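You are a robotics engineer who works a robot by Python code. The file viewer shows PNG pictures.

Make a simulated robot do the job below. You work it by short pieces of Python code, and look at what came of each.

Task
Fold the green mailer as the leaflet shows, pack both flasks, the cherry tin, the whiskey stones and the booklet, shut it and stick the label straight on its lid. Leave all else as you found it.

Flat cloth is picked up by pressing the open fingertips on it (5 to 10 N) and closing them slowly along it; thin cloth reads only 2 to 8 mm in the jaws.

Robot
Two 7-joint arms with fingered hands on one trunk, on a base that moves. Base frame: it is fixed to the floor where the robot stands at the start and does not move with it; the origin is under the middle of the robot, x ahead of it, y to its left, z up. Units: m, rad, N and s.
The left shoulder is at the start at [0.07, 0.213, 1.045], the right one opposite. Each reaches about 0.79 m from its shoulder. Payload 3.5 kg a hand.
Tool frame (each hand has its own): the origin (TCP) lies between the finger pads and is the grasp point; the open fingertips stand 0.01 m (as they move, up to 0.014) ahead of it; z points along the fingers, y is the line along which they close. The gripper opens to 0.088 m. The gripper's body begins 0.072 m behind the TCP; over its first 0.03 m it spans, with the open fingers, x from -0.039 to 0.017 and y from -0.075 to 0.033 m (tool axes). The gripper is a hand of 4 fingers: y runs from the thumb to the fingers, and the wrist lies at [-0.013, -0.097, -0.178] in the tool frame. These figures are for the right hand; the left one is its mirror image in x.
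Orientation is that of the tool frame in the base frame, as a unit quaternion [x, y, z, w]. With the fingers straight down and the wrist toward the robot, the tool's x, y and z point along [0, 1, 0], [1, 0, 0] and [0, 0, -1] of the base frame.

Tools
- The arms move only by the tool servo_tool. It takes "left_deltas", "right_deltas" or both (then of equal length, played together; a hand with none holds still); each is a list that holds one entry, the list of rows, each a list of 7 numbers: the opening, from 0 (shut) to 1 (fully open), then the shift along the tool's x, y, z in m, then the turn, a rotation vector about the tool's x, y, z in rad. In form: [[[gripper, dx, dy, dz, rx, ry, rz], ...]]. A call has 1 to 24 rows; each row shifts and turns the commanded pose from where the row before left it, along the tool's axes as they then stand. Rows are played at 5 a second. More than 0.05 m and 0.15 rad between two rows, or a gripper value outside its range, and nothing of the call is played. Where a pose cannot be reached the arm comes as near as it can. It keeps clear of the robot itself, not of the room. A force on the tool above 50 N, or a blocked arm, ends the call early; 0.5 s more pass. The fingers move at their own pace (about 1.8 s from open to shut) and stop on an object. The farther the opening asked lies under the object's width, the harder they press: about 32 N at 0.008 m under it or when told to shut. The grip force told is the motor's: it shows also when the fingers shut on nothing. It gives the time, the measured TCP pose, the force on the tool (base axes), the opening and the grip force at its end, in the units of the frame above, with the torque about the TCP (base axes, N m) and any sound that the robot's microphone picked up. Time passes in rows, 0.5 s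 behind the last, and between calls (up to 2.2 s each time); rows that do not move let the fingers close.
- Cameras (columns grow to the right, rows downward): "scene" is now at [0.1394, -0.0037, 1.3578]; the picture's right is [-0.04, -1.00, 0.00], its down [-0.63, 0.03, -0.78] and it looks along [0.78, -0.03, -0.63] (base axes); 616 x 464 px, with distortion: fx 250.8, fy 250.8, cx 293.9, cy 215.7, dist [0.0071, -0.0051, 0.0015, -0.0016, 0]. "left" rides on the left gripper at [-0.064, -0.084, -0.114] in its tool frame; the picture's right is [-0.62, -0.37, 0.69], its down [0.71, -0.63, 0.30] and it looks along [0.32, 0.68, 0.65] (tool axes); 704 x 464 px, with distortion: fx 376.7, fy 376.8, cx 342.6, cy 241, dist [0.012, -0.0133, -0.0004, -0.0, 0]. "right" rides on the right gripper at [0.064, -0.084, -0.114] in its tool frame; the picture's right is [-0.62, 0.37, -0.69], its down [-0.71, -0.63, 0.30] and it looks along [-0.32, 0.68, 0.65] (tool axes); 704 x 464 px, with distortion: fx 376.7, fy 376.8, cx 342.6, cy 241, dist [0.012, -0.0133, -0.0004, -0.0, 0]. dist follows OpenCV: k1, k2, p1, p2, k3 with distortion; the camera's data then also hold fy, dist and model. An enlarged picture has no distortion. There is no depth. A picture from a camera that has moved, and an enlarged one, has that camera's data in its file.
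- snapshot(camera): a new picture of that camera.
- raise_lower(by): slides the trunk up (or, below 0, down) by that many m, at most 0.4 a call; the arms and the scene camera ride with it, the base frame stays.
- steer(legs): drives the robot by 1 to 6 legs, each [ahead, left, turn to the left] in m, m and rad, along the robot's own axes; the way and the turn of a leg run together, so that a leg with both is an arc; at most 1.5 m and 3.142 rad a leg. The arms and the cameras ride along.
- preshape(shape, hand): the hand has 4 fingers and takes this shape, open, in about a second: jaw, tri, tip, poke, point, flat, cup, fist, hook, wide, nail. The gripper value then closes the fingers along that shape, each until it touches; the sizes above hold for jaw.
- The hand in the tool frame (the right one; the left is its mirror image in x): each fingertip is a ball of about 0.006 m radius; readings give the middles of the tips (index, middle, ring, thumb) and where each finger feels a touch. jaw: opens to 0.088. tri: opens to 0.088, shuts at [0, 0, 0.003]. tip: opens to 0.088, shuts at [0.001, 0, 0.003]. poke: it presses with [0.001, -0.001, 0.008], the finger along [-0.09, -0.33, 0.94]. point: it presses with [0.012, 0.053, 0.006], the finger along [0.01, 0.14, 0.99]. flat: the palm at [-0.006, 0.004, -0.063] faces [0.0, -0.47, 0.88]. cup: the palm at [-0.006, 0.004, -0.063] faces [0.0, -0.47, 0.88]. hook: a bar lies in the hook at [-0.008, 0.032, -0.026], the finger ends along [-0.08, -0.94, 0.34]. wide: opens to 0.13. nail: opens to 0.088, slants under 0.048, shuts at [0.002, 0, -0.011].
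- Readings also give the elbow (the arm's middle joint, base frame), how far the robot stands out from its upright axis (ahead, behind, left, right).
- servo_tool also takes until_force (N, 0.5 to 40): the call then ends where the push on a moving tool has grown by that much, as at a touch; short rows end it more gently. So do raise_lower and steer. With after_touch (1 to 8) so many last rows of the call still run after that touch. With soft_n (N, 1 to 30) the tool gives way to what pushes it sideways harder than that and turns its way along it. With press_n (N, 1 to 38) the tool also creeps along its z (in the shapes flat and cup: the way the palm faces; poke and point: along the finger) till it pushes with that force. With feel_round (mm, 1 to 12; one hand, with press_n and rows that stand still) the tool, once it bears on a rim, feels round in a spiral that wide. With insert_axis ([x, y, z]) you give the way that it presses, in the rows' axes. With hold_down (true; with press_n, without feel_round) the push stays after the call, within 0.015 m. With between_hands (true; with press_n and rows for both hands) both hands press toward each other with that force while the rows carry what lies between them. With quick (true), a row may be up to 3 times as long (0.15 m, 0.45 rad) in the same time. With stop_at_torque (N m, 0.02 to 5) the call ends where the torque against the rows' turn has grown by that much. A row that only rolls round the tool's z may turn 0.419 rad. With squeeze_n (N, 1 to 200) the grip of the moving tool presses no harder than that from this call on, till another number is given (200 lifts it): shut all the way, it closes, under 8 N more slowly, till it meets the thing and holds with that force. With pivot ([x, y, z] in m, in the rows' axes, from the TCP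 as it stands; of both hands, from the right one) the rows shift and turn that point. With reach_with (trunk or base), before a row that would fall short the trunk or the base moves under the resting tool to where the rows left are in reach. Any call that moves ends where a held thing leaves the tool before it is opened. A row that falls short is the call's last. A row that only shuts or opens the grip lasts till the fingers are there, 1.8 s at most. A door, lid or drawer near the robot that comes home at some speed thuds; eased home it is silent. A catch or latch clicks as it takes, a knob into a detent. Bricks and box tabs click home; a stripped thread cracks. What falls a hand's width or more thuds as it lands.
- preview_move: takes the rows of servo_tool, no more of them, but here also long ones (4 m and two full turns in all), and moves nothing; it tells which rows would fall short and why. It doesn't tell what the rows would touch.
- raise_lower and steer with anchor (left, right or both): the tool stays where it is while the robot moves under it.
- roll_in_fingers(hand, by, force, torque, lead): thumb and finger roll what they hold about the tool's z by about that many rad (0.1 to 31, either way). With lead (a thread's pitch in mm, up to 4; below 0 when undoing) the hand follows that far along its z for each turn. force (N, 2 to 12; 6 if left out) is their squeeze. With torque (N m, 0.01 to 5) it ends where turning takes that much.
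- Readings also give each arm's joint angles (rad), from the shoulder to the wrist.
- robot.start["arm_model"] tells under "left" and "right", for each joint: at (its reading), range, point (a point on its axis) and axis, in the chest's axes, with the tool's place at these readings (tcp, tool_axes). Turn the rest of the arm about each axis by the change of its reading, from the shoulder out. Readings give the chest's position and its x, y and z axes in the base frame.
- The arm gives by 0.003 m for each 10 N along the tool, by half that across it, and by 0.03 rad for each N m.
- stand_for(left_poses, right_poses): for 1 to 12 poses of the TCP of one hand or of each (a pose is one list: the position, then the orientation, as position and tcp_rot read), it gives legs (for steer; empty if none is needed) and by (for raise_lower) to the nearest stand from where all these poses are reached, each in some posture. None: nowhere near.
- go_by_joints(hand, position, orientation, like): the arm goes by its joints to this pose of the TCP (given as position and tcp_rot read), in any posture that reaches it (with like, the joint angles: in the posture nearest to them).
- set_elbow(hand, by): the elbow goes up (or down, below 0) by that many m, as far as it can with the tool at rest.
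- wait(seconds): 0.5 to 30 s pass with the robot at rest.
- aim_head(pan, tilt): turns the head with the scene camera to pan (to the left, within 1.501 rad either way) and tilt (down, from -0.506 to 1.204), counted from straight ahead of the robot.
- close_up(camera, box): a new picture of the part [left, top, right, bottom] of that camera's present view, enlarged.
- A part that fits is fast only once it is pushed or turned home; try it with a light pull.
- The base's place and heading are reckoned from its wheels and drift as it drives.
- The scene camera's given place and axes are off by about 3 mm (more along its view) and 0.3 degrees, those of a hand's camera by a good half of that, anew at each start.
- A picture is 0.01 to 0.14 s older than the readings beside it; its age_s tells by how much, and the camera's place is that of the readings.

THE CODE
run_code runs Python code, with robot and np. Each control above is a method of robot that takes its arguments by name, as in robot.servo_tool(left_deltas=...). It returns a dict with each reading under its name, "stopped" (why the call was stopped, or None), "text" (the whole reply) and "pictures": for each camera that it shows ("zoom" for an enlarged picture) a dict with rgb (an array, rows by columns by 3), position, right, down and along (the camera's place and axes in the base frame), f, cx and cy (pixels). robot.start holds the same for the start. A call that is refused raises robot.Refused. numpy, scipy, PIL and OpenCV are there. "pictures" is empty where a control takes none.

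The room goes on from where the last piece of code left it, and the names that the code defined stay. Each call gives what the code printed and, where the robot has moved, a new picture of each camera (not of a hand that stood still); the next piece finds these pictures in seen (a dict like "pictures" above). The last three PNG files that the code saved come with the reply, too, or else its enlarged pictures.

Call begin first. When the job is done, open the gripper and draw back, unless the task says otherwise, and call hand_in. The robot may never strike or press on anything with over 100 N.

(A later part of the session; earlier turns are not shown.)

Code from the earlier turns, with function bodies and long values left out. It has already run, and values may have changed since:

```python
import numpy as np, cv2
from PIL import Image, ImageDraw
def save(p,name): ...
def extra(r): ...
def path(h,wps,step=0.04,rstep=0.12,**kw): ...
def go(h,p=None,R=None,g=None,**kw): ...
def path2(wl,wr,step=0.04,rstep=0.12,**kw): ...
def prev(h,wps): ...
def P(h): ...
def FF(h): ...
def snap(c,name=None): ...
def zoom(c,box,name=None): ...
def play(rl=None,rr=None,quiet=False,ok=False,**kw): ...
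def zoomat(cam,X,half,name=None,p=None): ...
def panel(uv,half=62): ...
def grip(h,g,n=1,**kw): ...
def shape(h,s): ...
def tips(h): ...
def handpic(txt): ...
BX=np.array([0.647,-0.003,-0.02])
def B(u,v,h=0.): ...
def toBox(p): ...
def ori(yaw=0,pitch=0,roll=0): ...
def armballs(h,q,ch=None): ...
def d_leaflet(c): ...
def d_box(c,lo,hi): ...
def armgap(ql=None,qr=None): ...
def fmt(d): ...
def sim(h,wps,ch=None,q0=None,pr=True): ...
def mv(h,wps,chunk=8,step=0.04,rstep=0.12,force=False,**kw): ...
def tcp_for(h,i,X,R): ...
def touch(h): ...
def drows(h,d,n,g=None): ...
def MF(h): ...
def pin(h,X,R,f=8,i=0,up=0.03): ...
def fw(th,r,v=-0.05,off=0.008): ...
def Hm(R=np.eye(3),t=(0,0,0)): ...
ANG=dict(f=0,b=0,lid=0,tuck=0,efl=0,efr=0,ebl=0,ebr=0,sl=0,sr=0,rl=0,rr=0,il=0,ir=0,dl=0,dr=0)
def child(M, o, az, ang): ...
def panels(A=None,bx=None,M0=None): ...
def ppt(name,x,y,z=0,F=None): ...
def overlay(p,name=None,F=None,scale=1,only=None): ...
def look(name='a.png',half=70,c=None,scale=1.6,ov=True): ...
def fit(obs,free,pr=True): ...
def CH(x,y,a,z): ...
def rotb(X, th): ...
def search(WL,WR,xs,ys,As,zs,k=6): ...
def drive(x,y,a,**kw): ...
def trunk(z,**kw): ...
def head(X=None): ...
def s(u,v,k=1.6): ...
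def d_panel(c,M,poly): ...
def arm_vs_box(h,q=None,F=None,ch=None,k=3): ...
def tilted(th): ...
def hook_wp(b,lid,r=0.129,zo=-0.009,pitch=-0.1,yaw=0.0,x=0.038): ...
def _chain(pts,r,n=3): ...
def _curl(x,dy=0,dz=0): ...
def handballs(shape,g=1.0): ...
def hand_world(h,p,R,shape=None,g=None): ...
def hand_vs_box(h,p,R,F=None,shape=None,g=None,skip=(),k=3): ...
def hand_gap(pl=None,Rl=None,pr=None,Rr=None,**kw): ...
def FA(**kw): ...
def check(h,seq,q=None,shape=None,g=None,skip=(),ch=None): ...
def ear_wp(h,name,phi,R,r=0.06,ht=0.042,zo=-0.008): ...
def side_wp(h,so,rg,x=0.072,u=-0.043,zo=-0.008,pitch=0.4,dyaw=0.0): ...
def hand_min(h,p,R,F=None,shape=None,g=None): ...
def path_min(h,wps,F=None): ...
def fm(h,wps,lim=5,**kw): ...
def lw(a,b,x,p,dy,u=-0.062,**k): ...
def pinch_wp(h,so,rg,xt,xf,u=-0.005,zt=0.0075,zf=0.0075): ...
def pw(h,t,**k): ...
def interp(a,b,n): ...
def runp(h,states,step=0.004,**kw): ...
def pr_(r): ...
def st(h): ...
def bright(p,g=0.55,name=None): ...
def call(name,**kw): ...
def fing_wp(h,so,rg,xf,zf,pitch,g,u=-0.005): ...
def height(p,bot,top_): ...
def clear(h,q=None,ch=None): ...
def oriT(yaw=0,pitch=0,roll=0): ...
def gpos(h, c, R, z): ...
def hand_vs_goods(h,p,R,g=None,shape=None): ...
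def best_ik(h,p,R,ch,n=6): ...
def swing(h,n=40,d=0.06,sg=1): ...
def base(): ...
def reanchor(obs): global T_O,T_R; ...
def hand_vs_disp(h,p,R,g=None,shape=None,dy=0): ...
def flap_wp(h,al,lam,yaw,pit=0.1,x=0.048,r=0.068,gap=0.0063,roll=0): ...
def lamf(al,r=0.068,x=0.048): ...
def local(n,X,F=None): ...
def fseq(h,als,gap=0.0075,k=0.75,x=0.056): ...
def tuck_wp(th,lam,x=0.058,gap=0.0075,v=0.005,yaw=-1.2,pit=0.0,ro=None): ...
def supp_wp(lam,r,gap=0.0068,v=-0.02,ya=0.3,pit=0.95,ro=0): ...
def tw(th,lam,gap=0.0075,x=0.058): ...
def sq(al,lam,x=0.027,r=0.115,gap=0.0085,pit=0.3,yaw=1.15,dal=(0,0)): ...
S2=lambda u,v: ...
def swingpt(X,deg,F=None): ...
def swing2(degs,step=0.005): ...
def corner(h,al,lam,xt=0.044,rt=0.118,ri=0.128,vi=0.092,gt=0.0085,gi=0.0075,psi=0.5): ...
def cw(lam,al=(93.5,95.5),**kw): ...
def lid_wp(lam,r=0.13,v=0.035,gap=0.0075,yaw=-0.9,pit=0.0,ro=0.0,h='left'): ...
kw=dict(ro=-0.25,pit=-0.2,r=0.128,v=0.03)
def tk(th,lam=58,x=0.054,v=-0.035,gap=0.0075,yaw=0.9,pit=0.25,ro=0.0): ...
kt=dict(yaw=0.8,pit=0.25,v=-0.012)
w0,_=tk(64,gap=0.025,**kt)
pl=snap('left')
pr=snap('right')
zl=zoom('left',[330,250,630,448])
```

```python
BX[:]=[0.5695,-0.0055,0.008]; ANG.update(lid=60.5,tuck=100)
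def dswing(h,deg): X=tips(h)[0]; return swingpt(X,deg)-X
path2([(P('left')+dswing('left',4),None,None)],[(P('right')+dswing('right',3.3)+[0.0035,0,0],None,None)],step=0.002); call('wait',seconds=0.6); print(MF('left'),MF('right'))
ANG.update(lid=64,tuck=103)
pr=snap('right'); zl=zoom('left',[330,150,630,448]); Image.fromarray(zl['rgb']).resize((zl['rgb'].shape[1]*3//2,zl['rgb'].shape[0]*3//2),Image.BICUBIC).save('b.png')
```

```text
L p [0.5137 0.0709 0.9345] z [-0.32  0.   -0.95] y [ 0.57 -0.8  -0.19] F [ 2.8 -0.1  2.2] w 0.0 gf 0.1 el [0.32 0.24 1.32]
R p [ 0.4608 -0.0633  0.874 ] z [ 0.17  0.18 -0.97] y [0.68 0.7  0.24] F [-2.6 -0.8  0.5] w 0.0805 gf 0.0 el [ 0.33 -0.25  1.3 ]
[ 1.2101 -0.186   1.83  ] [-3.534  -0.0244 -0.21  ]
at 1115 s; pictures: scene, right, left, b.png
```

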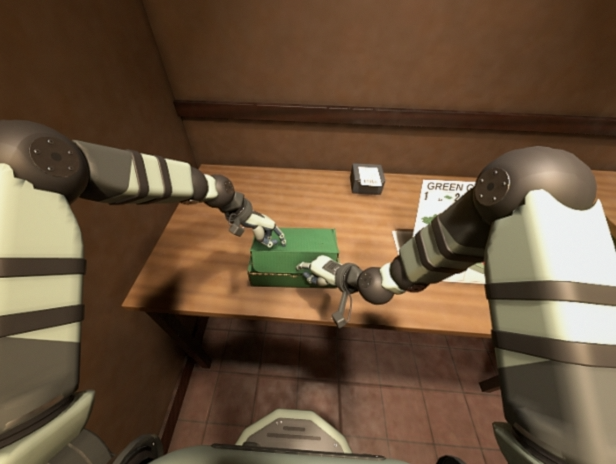

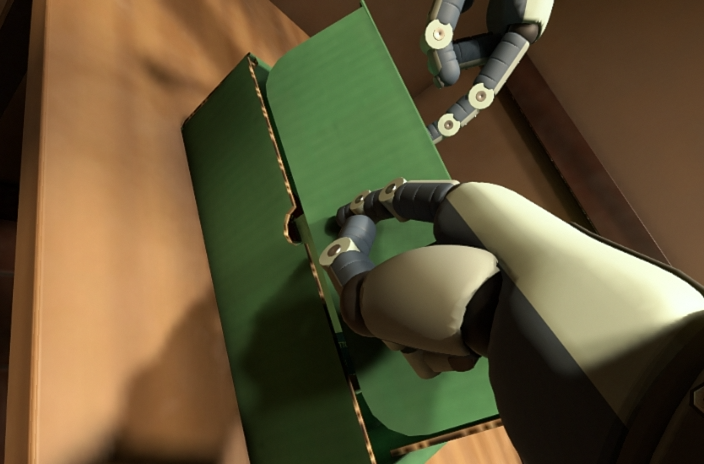

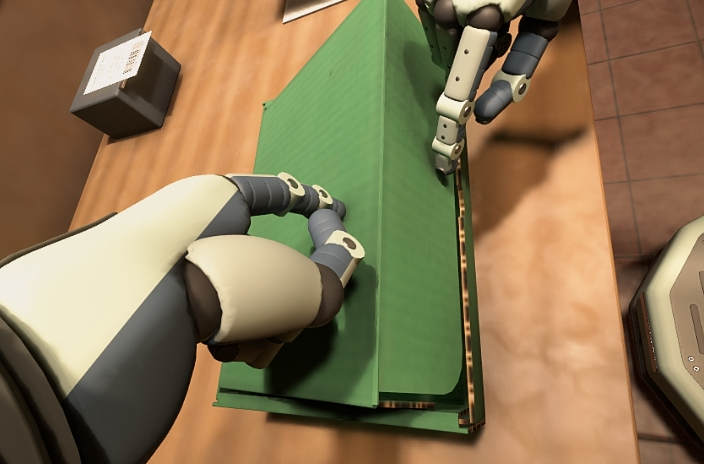

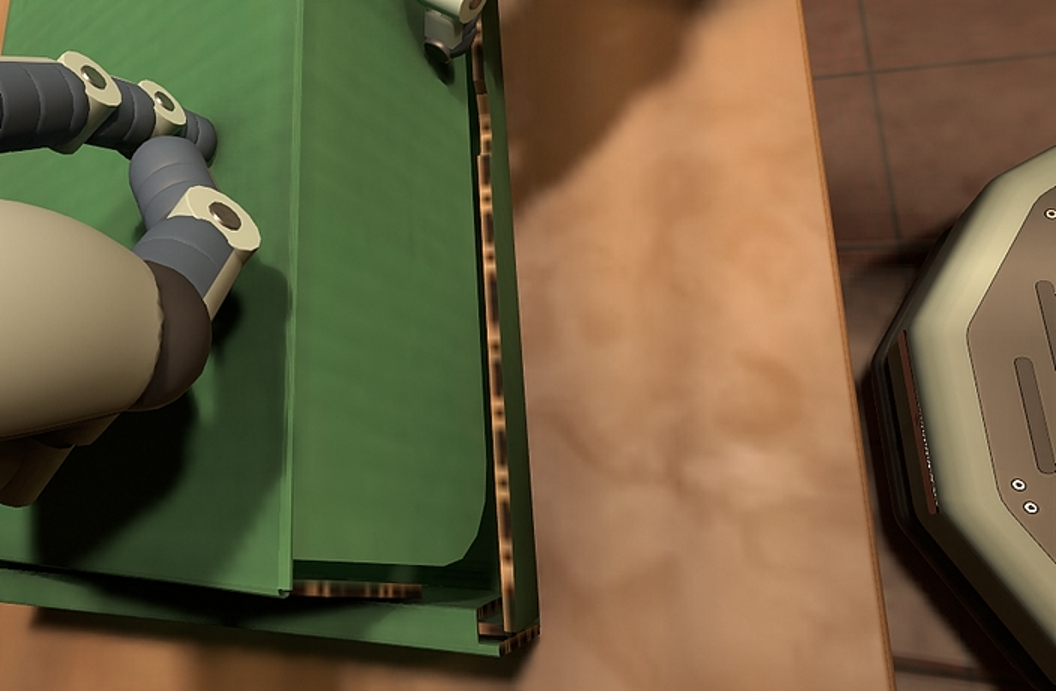

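```python
path2([(P('left')+dswing('left',5.5),None,None)],[(P('right')+dswing('right',4.2)+[0.001,0,0],None,None)],step=0.002); call('wait',seconds=0.6); print(MF('left'),MF('right'),toBox(tips('right')[0]))
ANG.update(lid=69.5,tuck=100)
zl=zoom('left',[330,150,630,448]); Image.fromarray(zl['rgb']).resize((zl['rgb'].shape[1]*3//2,zl['rgb'].shape[0]*3//2),Image.BICUBIC).save('b.png')
```

```text
L p [0.5082 0.0706 0.9225] z [-0.32  0.   -0.95] y [ 0.57 -0.8  -0.19] F [ 2.5 -0.5  1.3] w 0.0807 gf 0.0 el [0.32 0.25 1.32]
R p [ 0.4615 -0.0634  0.8617] z [ 0.17  0.18 -0.97] y [0.68 0.7  0.24] F [-3.  -0.4 -0.3] w 0.0805 gf 0.1 el [ 0.34 -0.25  1.29]
[ 1.7279 -0.5311  2.32  ] [-2.5985 -0.1124 -0.68  ] [-0.0804 -0.0124  0.0914]
at 1117 s; pictures: scene, right, left, b.png
```

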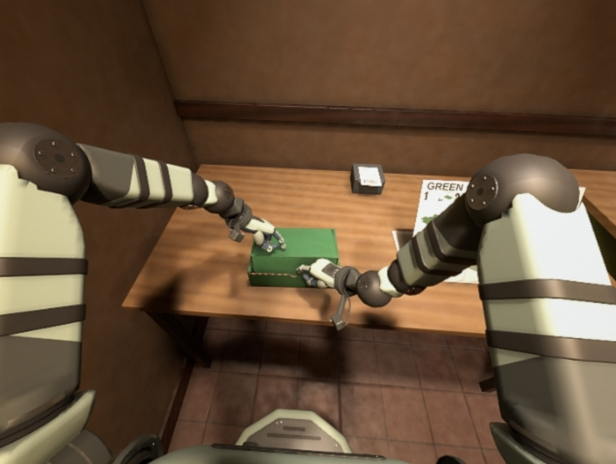

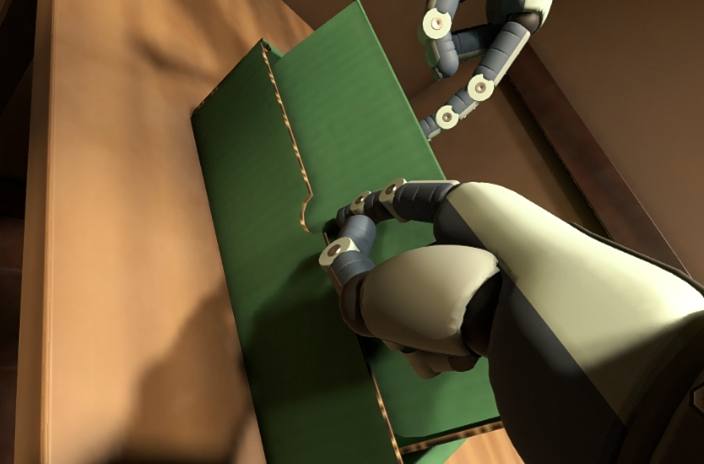

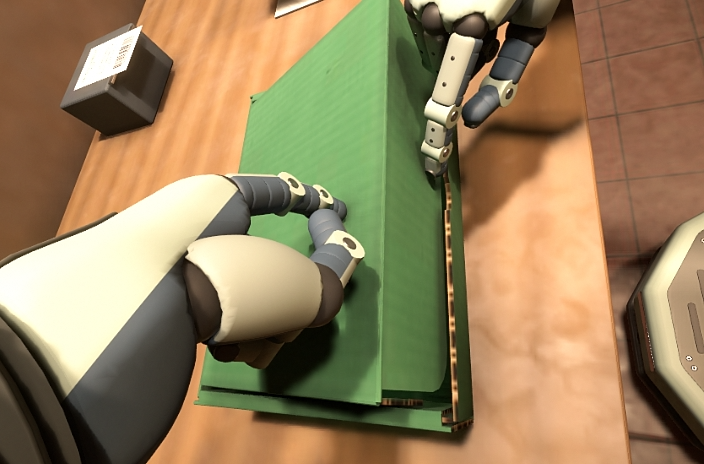

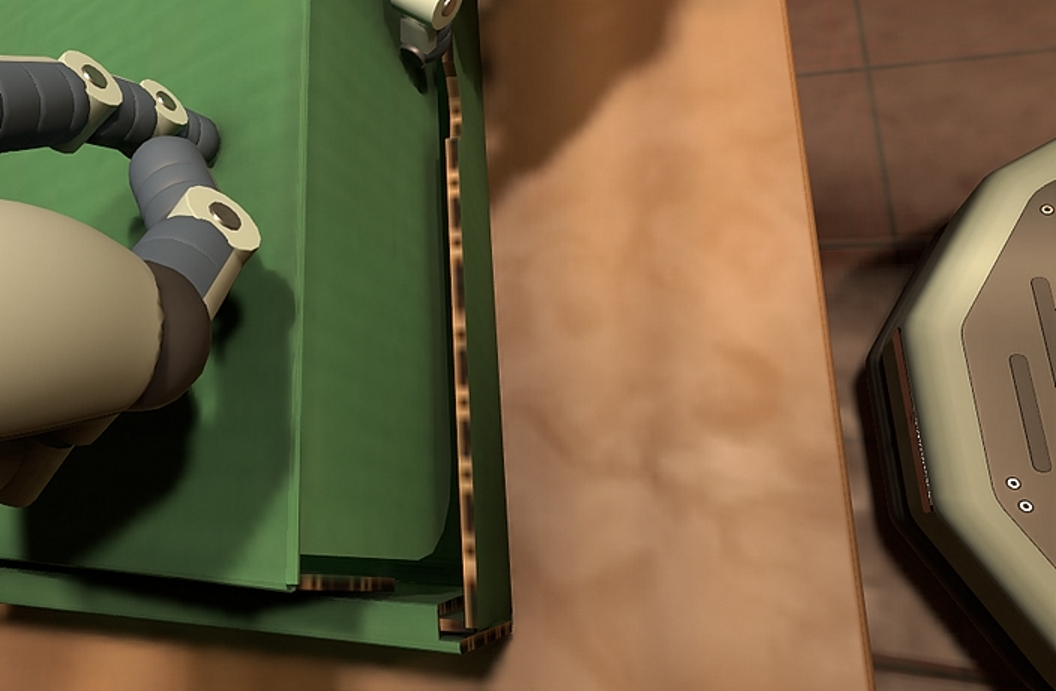

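```python
import inspect
print(BX, ANG)
print(P('left'),P('right'),FF('left'),FF('right'))
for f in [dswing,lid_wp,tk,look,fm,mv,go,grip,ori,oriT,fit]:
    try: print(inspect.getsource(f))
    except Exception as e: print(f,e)
p=snap('scene'); save(p['rgb'],'s.png') if False else None
```

```text
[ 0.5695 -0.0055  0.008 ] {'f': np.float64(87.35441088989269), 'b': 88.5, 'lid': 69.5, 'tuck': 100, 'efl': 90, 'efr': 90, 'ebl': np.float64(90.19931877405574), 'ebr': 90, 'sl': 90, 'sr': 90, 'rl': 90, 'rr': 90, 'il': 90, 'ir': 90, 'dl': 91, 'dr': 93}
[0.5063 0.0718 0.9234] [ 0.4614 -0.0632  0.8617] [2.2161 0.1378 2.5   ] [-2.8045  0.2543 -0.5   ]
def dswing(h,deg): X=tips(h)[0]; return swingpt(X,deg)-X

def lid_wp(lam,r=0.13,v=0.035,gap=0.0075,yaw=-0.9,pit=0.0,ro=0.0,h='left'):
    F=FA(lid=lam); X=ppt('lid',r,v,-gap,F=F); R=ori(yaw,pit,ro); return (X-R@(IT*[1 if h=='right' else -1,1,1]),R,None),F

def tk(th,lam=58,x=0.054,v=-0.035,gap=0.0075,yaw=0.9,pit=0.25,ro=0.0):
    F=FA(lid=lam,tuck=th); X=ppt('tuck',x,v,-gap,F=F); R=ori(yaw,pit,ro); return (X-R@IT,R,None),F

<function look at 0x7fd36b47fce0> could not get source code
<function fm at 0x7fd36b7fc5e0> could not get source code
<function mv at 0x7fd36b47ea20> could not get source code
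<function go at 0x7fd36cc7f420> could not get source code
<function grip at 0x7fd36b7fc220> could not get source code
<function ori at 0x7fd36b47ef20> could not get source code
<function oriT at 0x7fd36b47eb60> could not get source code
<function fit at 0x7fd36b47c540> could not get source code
at 1117 s; pictures: none, as the robot has not moved
```

```python
import glob,re,os
src=''
for f in sorted(glob.glob('lib*.py'),key=lambda s:int(re.sub(r'\D','',s) or 0)):
    src+='\n#### '+f+'\n'+open(f).read()
def showdef(*names):
    for n in names:
        ms=list(re.finditer(r'^def '+n+r'\(.*?(?=^\S)',src+'\nX',flags=re.S|re.M))
        print(ms[-1].group(0) if ms else n+' ?')
showdef('look','fm','mv','go','grip','ori','oriT','fit','snap','zoomat','zoom','top','save','path','play','drows','swingpt','panels','hand_vs_disp','hand_vs_box','reanchor','call','sim','prev','drive','trunk','head')
```

```text
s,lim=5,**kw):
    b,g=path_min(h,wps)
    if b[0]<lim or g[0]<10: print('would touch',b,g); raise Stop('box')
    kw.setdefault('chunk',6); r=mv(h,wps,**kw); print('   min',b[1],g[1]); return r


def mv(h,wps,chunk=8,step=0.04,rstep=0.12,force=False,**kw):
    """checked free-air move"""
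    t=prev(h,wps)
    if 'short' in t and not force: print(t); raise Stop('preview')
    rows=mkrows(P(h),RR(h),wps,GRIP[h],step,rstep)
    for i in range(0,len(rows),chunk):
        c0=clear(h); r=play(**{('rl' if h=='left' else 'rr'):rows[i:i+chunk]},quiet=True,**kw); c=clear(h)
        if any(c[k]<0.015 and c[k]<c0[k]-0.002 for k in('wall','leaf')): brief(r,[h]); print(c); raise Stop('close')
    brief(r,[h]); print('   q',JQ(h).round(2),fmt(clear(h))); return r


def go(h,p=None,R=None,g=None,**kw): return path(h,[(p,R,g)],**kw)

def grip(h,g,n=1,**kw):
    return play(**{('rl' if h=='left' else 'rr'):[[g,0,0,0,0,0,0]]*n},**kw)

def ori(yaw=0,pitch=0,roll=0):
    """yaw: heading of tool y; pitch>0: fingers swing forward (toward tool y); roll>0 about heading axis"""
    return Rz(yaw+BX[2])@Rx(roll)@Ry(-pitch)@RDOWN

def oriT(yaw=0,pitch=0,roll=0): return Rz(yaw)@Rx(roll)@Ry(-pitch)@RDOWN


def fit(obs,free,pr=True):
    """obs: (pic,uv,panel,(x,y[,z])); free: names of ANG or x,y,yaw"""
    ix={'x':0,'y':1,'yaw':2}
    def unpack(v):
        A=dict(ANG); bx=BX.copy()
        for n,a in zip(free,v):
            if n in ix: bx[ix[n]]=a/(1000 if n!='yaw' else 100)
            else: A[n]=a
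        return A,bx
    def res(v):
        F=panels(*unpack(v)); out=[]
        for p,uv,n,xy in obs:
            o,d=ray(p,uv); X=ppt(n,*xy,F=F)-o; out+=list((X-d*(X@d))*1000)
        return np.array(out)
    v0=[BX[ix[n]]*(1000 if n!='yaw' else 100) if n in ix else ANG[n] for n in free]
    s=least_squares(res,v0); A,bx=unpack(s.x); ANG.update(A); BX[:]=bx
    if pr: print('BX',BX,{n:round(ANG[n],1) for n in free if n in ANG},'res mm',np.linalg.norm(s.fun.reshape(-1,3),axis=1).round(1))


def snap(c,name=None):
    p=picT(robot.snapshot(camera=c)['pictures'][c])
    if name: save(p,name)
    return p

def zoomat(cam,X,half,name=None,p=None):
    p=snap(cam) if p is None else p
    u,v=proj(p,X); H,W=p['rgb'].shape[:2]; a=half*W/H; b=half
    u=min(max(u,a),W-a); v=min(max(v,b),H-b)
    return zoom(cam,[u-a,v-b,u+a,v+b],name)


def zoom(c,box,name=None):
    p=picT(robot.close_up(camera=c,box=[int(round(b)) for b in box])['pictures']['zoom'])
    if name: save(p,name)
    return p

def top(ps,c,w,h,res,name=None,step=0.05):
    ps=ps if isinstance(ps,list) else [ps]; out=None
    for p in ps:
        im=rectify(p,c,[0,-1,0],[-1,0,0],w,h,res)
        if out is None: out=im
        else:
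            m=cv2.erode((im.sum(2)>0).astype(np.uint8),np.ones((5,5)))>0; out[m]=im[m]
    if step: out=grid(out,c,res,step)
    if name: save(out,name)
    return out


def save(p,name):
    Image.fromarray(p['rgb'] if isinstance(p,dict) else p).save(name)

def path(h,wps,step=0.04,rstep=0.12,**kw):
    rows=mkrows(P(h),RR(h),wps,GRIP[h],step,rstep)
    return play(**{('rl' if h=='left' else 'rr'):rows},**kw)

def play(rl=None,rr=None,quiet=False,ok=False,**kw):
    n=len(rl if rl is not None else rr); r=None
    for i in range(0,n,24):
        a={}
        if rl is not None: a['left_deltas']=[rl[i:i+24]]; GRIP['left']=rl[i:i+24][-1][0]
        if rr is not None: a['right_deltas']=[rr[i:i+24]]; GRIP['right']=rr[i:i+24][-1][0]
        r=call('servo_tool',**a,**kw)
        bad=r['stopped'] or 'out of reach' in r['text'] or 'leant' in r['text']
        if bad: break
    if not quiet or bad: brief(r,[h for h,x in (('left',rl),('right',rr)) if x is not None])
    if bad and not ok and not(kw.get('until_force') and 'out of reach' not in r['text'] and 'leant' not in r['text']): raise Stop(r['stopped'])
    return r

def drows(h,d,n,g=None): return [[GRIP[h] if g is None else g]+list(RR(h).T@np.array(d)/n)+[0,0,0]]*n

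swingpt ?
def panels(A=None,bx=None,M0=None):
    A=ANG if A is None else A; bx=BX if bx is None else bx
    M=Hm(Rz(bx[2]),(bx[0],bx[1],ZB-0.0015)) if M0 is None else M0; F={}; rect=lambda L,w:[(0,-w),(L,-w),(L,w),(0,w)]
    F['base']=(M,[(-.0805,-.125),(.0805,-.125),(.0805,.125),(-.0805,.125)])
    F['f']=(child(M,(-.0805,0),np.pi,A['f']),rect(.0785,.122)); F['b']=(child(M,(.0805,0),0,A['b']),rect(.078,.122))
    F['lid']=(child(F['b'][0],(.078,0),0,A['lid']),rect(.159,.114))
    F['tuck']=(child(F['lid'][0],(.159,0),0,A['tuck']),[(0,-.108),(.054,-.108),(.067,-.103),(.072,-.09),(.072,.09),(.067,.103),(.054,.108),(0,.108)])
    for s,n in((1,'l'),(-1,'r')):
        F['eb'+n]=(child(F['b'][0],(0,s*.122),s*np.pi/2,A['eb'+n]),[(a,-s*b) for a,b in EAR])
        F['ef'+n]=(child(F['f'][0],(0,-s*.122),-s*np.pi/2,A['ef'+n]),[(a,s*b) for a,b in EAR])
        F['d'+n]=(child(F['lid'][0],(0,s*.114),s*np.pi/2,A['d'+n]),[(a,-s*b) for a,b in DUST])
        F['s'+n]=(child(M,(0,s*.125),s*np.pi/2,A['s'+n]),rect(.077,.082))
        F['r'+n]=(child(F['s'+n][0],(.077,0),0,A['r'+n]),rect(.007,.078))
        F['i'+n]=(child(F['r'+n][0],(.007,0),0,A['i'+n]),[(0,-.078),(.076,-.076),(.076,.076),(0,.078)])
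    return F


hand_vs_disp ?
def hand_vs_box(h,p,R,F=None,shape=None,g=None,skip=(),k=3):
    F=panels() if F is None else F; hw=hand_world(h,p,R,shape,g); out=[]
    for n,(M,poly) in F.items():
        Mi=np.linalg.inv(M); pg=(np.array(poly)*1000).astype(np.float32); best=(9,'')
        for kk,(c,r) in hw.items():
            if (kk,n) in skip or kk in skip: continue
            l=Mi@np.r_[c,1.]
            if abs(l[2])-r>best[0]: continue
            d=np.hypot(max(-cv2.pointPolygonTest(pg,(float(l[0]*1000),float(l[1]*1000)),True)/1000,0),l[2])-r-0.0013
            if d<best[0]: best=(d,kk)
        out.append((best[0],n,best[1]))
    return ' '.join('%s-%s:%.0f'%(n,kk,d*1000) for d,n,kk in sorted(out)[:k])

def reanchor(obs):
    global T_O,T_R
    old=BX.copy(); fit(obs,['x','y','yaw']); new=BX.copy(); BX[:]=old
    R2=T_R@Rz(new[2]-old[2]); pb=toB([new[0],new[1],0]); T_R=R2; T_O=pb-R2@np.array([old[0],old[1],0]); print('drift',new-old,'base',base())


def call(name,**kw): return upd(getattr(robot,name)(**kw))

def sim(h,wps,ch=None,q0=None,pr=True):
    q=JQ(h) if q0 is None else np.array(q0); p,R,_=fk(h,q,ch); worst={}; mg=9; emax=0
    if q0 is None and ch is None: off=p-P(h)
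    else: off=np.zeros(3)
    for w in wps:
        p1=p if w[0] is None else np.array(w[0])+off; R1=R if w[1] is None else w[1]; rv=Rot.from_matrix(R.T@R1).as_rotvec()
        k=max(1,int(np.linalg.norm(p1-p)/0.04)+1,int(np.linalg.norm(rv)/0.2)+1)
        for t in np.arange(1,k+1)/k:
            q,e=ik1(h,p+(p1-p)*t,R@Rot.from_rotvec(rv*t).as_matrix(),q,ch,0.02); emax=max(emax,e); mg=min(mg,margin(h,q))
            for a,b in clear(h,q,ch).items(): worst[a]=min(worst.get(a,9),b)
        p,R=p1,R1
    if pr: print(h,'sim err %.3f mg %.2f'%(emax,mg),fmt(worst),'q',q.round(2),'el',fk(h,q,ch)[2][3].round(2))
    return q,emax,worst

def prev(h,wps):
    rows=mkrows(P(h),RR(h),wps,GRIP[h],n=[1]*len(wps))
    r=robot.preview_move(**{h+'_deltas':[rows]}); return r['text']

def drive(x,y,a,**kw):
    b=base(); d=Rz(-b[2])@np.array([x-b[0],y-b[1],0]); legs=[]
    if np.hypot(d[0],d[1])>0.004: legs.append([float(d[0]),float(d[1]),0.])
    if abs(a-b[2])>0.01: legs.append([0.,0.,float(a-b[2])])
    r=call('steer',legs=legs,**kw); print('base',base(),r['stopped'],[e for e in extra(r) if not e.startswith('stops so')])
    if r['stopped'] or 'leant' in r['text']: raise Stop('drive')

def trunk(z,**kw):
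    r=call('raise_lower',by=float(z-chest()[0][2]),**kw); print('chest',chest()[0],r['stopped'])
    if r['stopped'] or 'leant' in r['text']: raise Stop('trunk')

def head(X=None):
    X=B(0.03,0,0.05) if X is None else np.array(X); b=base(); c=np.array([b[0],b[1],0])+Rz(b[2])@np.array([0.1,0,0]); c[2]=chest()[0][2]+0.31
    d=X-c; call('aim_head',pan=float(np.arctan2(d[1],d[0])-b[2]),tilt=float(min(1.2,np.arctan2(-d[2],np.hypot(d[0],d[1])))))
at 1117 s; pictures: none, as the robot has not moved
```

```python
showdef('look')
ps=snap('scene','s.png'); 
zoomat('scene',B(-0.02,0,0.07),75,'z.png',ps)
pr=snap('right','r.png')
```

```text
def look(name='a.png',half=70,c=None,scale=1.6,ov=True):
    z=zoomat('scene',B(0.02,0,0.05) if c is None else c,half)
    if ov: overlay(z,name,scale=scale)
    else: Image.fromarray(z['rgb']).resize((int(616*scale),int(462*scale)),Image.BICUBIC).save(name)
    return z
at 1117 s; pictures: s.png, z.png, r.png
```

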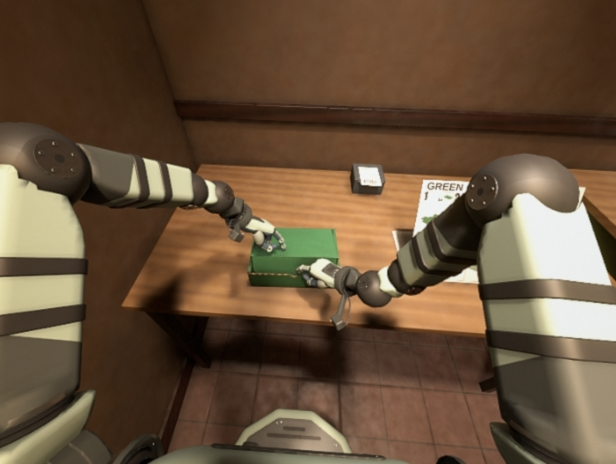

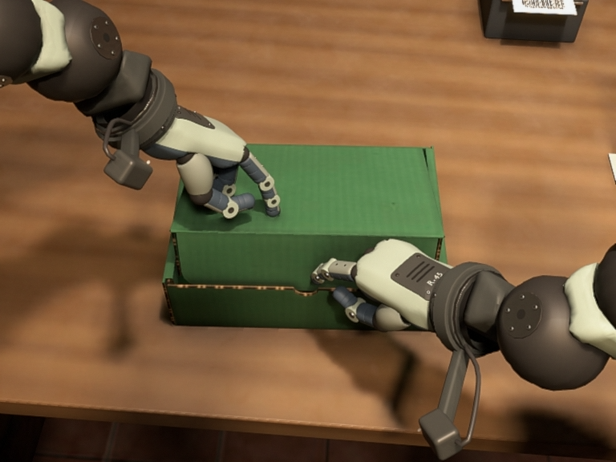

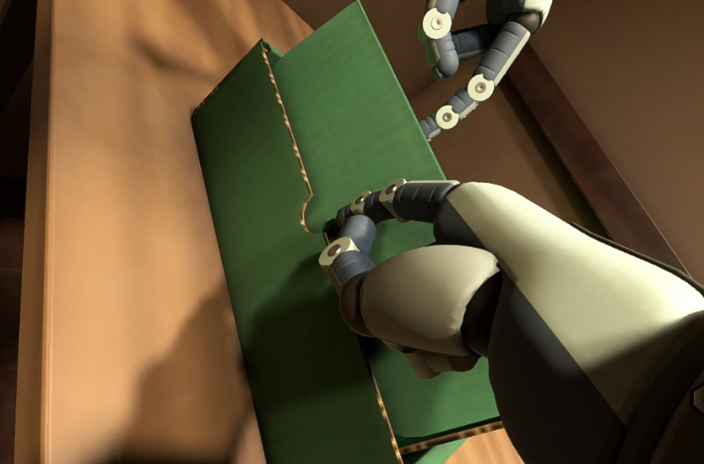

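```python
d=dswing('left',4); print(d)
play(rl=drows('left',d,4),until_force=6)
print(toBox(tips('left')[0]),toBox(tips('right')[0]))
ANG['lid']=73.5
print(prev('right',[(P('right')+[-0.010,-0.004,0.004],None,None)]))
```

```text
[-0.0036 -0.     -0.0088]
L p [0.5024 0.0719 0.9134] z [-0.32  0.   -0.95] y [ 0.57 -0.8  -0.19] F [ 0.4 -0.5  2.9] w 0.0 gf 0.1 el [0.33 0.25 1.31]
[-0.0456  0.0279  0.123 ] [-0.0809 -0.0132  0.0908]
every row is in reach
right fingertips at the last pose, as now bent (base frame): [[0.824, -0.296, 0.878], [0.779, -0.35, 0.911], [0.783, -0.363, 0.915], [0.796, -0.31, 0.895]]
at 1119 s; pictures: scene, right, left
```

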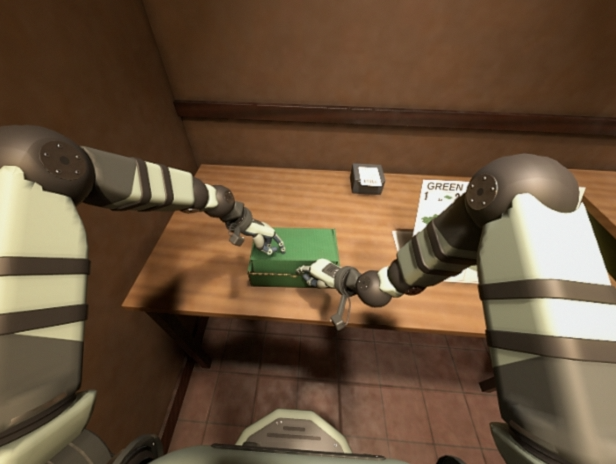

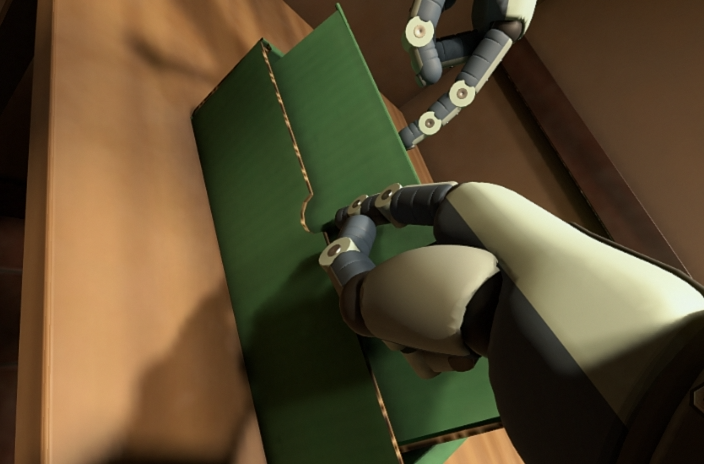

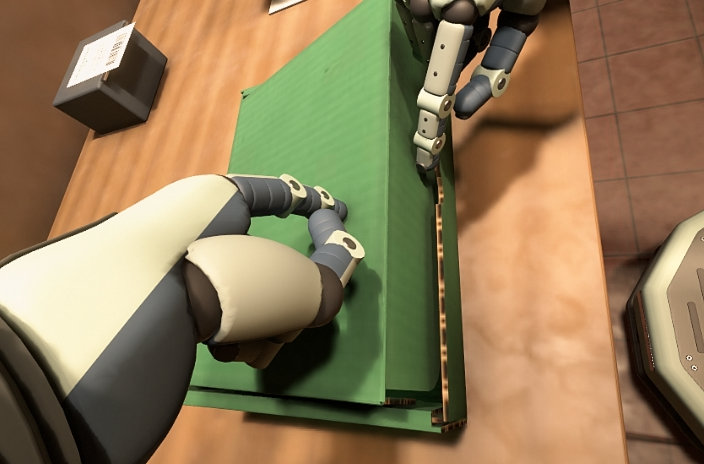

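```python
play(rr=drows('right',[-0.010,-0.004,0.004],3))
print(FF('left'))
w=[(P('right')+[-0.006,-0.03,0.02],None,None),(np.array([0.46,-0.15,0.93]),None,None),(np.array([0.48,-0.2,0.98]),oriT(0.8,0.2),None)]
print(prev('right',w)); sim('right',w); print(path_min('right',w))
```

```text
R p [ 0.4507 -0.0682  0.8662] z [ 0.17  0.18 -0.97] y [0.68 0.69 0.24] F [-0.3  0.   0. ] w 0.0806 gf 0.0 el [ 0.34 -0.26  1.29]
[-0.0196  0.0981  2.3   ]
every row is in reach
right fingertips at the last pose, as now bent (base frame): [[0.827, -0.429, 0.991], [0.783, -0.484, 1.026], [0.788, -0.496, 1.03], [0.8, -0.444, 1.007]]
right sim err 0.000 mg 0.28  q [ 2.56  0.29 -0.2   2.13 -0.63  0.02 -1.04] el [ 0.25 -0.33  1.38]
((13.0, 'tuck-I8:13'), (62.0, 'Itip/I8:62'))
at 1120 s; pictures: scene, right
```

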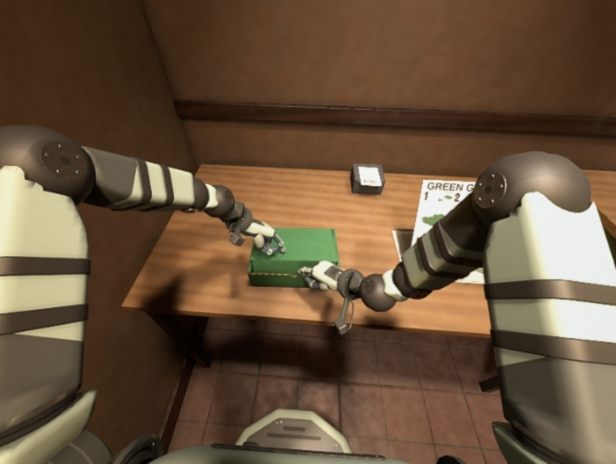

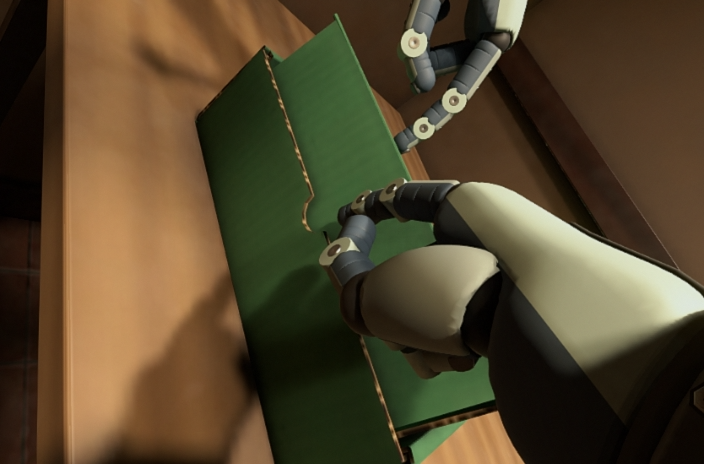

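```python
fm('right',w)
for i in range(3):
    d=dswing('left',4)
    r=play(rl=drows('left',d,4),until_force=6); print(toBox(tips('left')[0]),r['stopped'])
    if r['stopped']: break
ANG['lid']=73.5+4*(i+1)
z=look('a.png',70,B(0,0,0.07))
```

```text
R p [ 0.4799 -0.1982  0.9792] z [ 0.14  0.15 -0.98] y [0.68 0.7  0.2 ] F [-0.2  0.1 -0.9] w 0.0 gf 0.0 el [ 0.25 -0.33  1.38]
   q [ 2.56  0.29 -0.19  2.14 -0.63  0.03 -1.04] 
   min tuck-I8:13 Itip/I8:62
L p [0.5006 0.072  0.9052] z [-0.32  0.   -0.95] y [ 0.57 -0.8  -0.19] F [0.5 1.  2.8] w 0.0803 gf 0.1 el [0.33 0.25 1.3 ]
[-0.0464  0.0288  0.1145] None
L p [0.4984 0.0703 0.8972] z [-0.32  0.01 -0.95] y [ 0.57 -0.8  -0.19] F [ 0.8 -0.8  1.4] w 0.0001 gf 0.0 el [0.33 0.25 1.3 ]
[-0.0502  0.0278  0.107 ] None
L p [0.4969 0.0719 0.8872] z [-0.32  0.01 -0.95] y [ 0.57 -0.8  -0.19] F [ 0.5 -0.7  2.6] w 0.0001 gf 0.0 el [0.33 0.25 1.3 ]
[-0.0508  0.0284  0.0963] None
at 1125 s; pictures: scene, right, left, a.png
```

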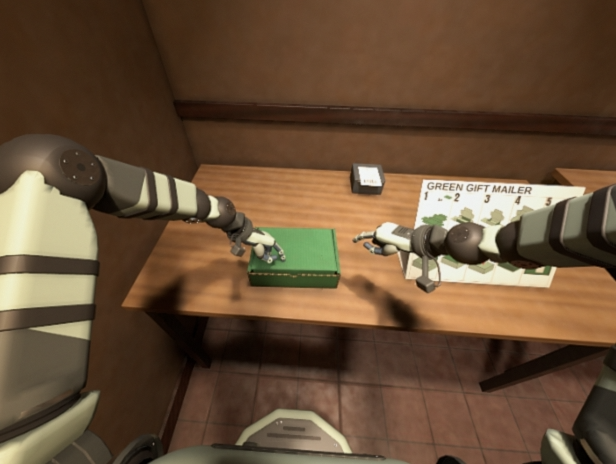

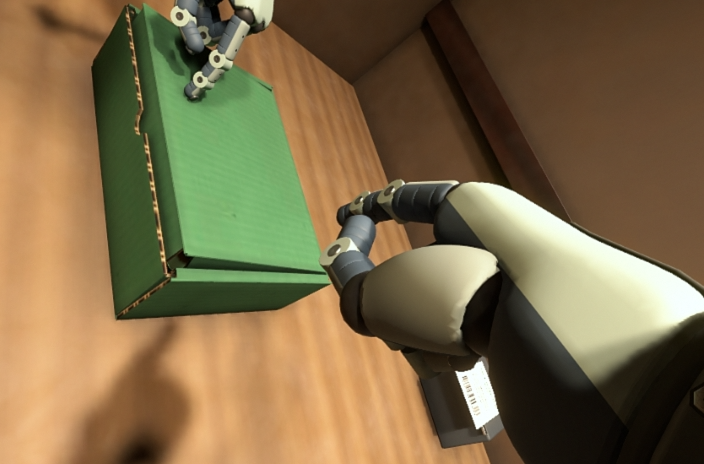

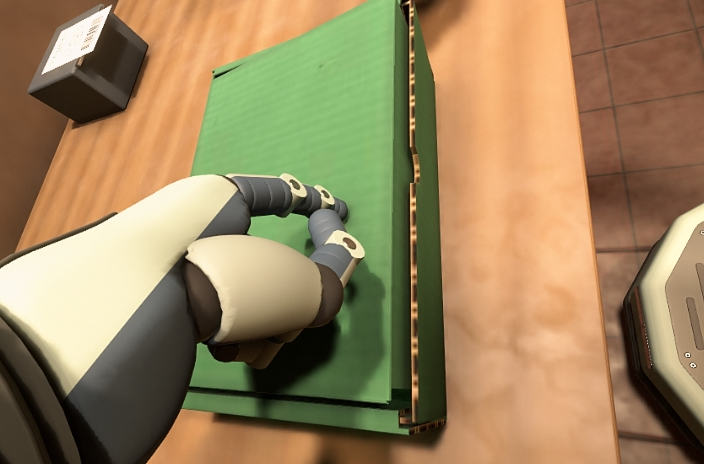

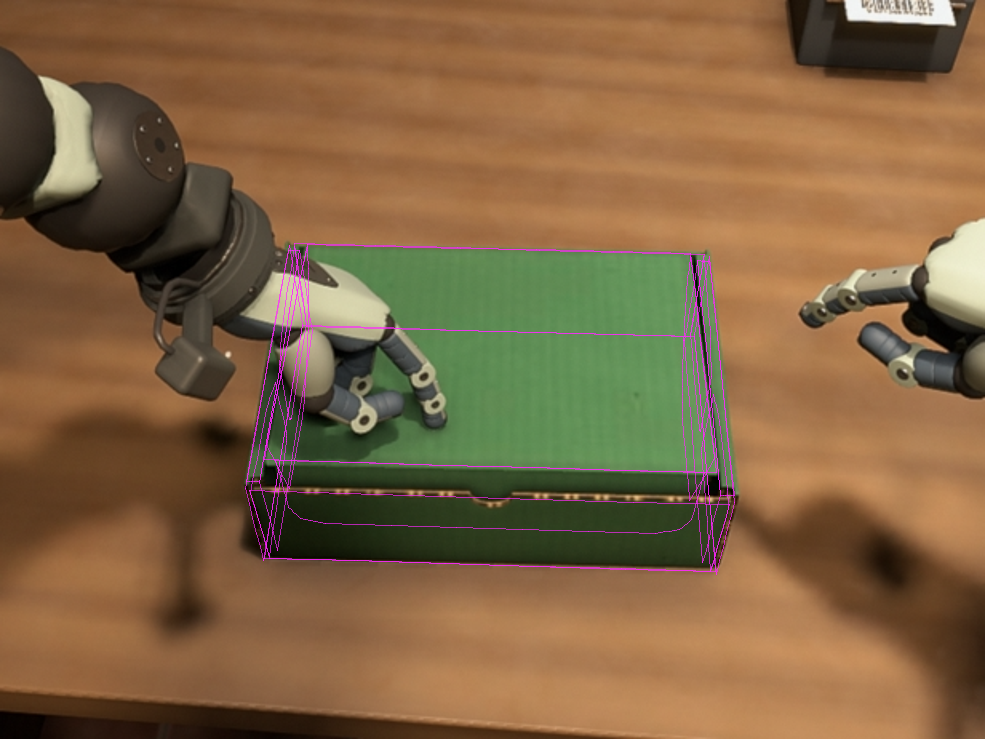

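```python
r=play(rl=drows('left',[-0.0005,0,-0.008],4),until_force=6); print(toBox(tips('left')[0]),r['stopped'])
r=play(rl=drows('left',[0,0,-0.004],4),until_force=6); print(toBox(tips('left')[0]),r['stopped'],extra(r))
ANG['lid']=90
z=look('a.png',70,B(0,0,0.07),ov=False)
```

```text
L p [0.4965 0.0714 0.8793] z [-0.32  0.01 -0.95] y [ 0.57 -0.8  -0.2 ] F [-0.1 -0.3  1.7] w 0.0807 gf 0.0 el [0.34 0.25 1.29]
[-0.0523  0.0284  0.0888] None
L p [0.4955 0.0711 0.8752] z [-0.32  0.01 -0.95] y [ 0.57 -0.8  -0.2 ] F [0.4 0.1 0. ] w 0.0807 gf 0.0 el [0.34 0.24 1.29]
[-0.0528  0.0286  0.0846] None []
at 1127 s; pictures: scene, left, a.png
```

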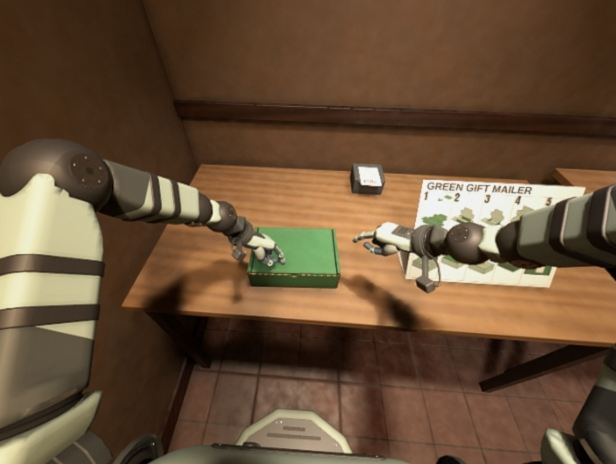

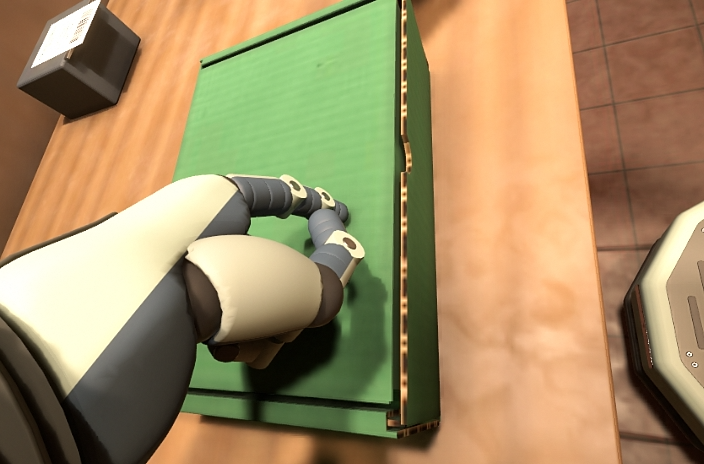

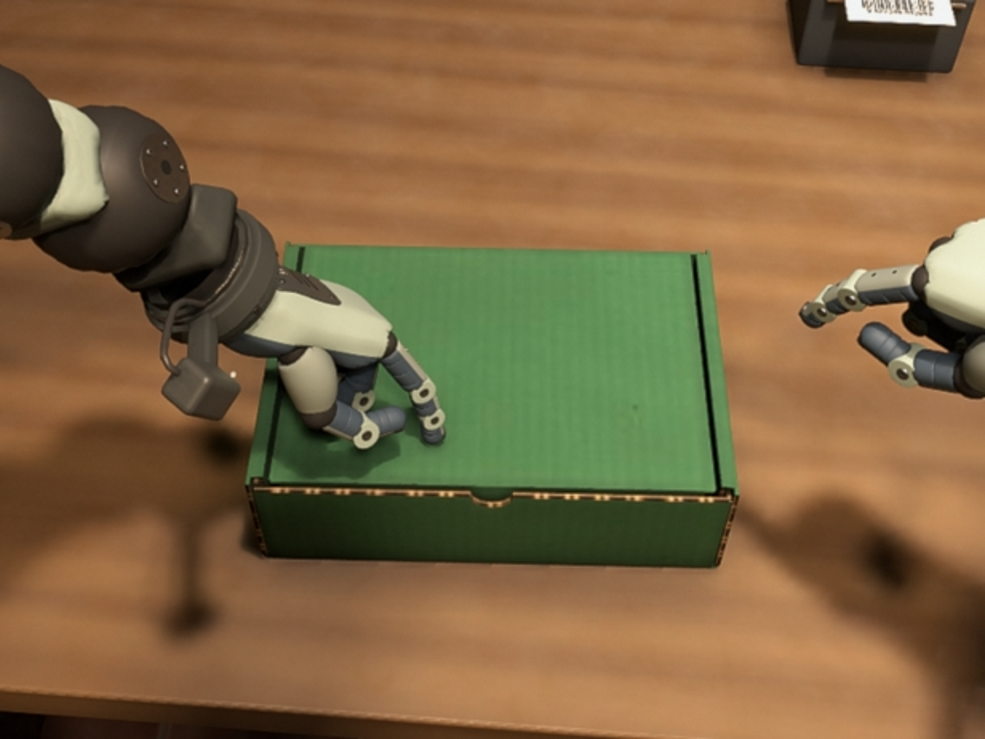

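```python
for i in range(3):
    r=play(rl=drows('left',[0,0,-0.002],2),until_force=4,quiet=True); call('wait',seconds=0.5); print(toBox(tips('left')[0]),r['stopped'],extra(r),MF('left'))
    if r['stopped'] or MF('left')[2]>3.5: break
z=look('a.png',70,B(0,0,0.07),ov=False)
```

```text
[-0.0523  0.0284  0.0834] None [] [0.3293 0.6473 1.04  ]
[-0.0518  0.0278  0.0815] None [] [-0.0394  0.859   1.65  ]
[-0.0518  0.027   0.0807] None [] [-0.3178  0.5687  4.45  ]
at 1131 s; pictures: scene, left, a.png
```

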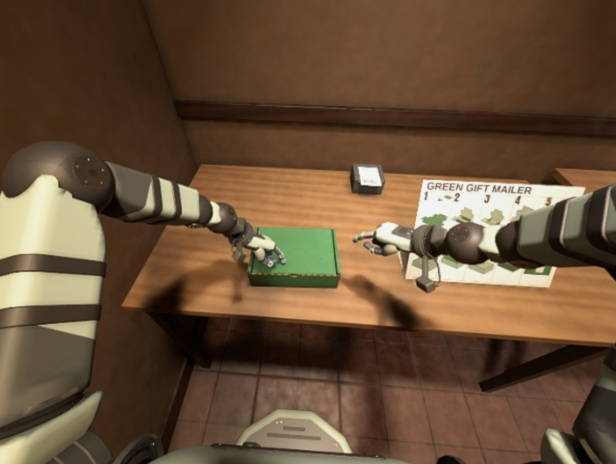

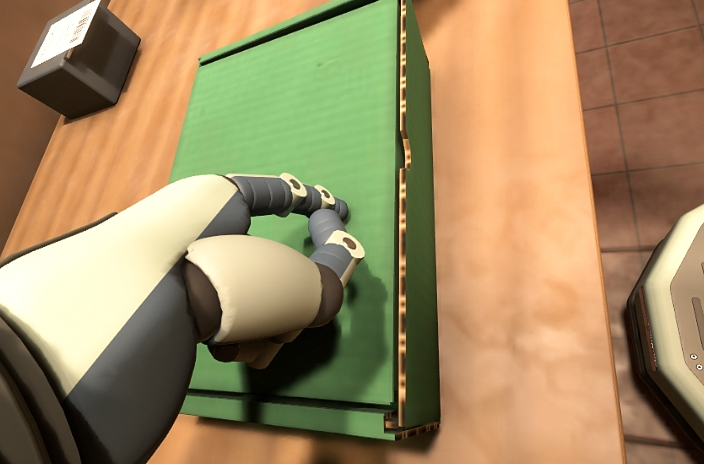

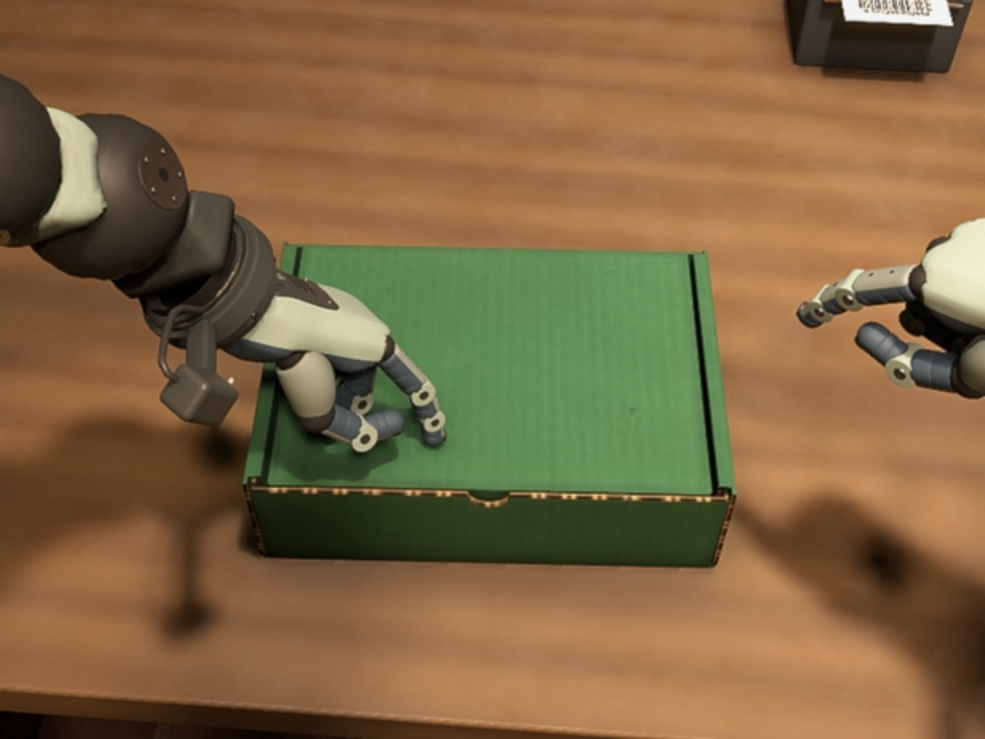

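```python
play(rl=drows('left',[0,0,0.02],5))
w=[(P('left')+[0,0.02,0.04],None,None),(np.array([0.50,0.17,0.99]),oriT(-0.8,0.0,-0.1),None)]
sim('left',w); fm('left',w)
call('wait',seconds=3)
z=look('a.png',60,B(0,0,0.06),ov=False)
```

```text
L p [0.4964 0.0714 0.8899] z [-0.32  0.01 -0.95] y [ 0.57 -0.8  -0.2 ] F [-0.3 -0.2 -0.5] w 0.0806 gf 0.0 el [0.33 0.25 1.3 ]
left sim err 0.000 mg 0.38  q [ 2.58  0.49  0.05  1.94 -0.17 -0.34 -0.97] el [0.24 0.32 1.36]
L p [0.4966 0.1693 0.9892] z [-0.07 -0.07 -0.99] y [ 0.7  -0.72  0.  ] F [-0.2 -0.6 -0.7] w 0.0806 gf 0.1 el [0.24 0.33 1.36]
   q [ 2.59  0.5   0.06  1.94 -0.16 -0.35 -0.97] 
   min lid-Itip:22 I3/Itip:185
at 1137 s; pictures: scene, left, a.png
```

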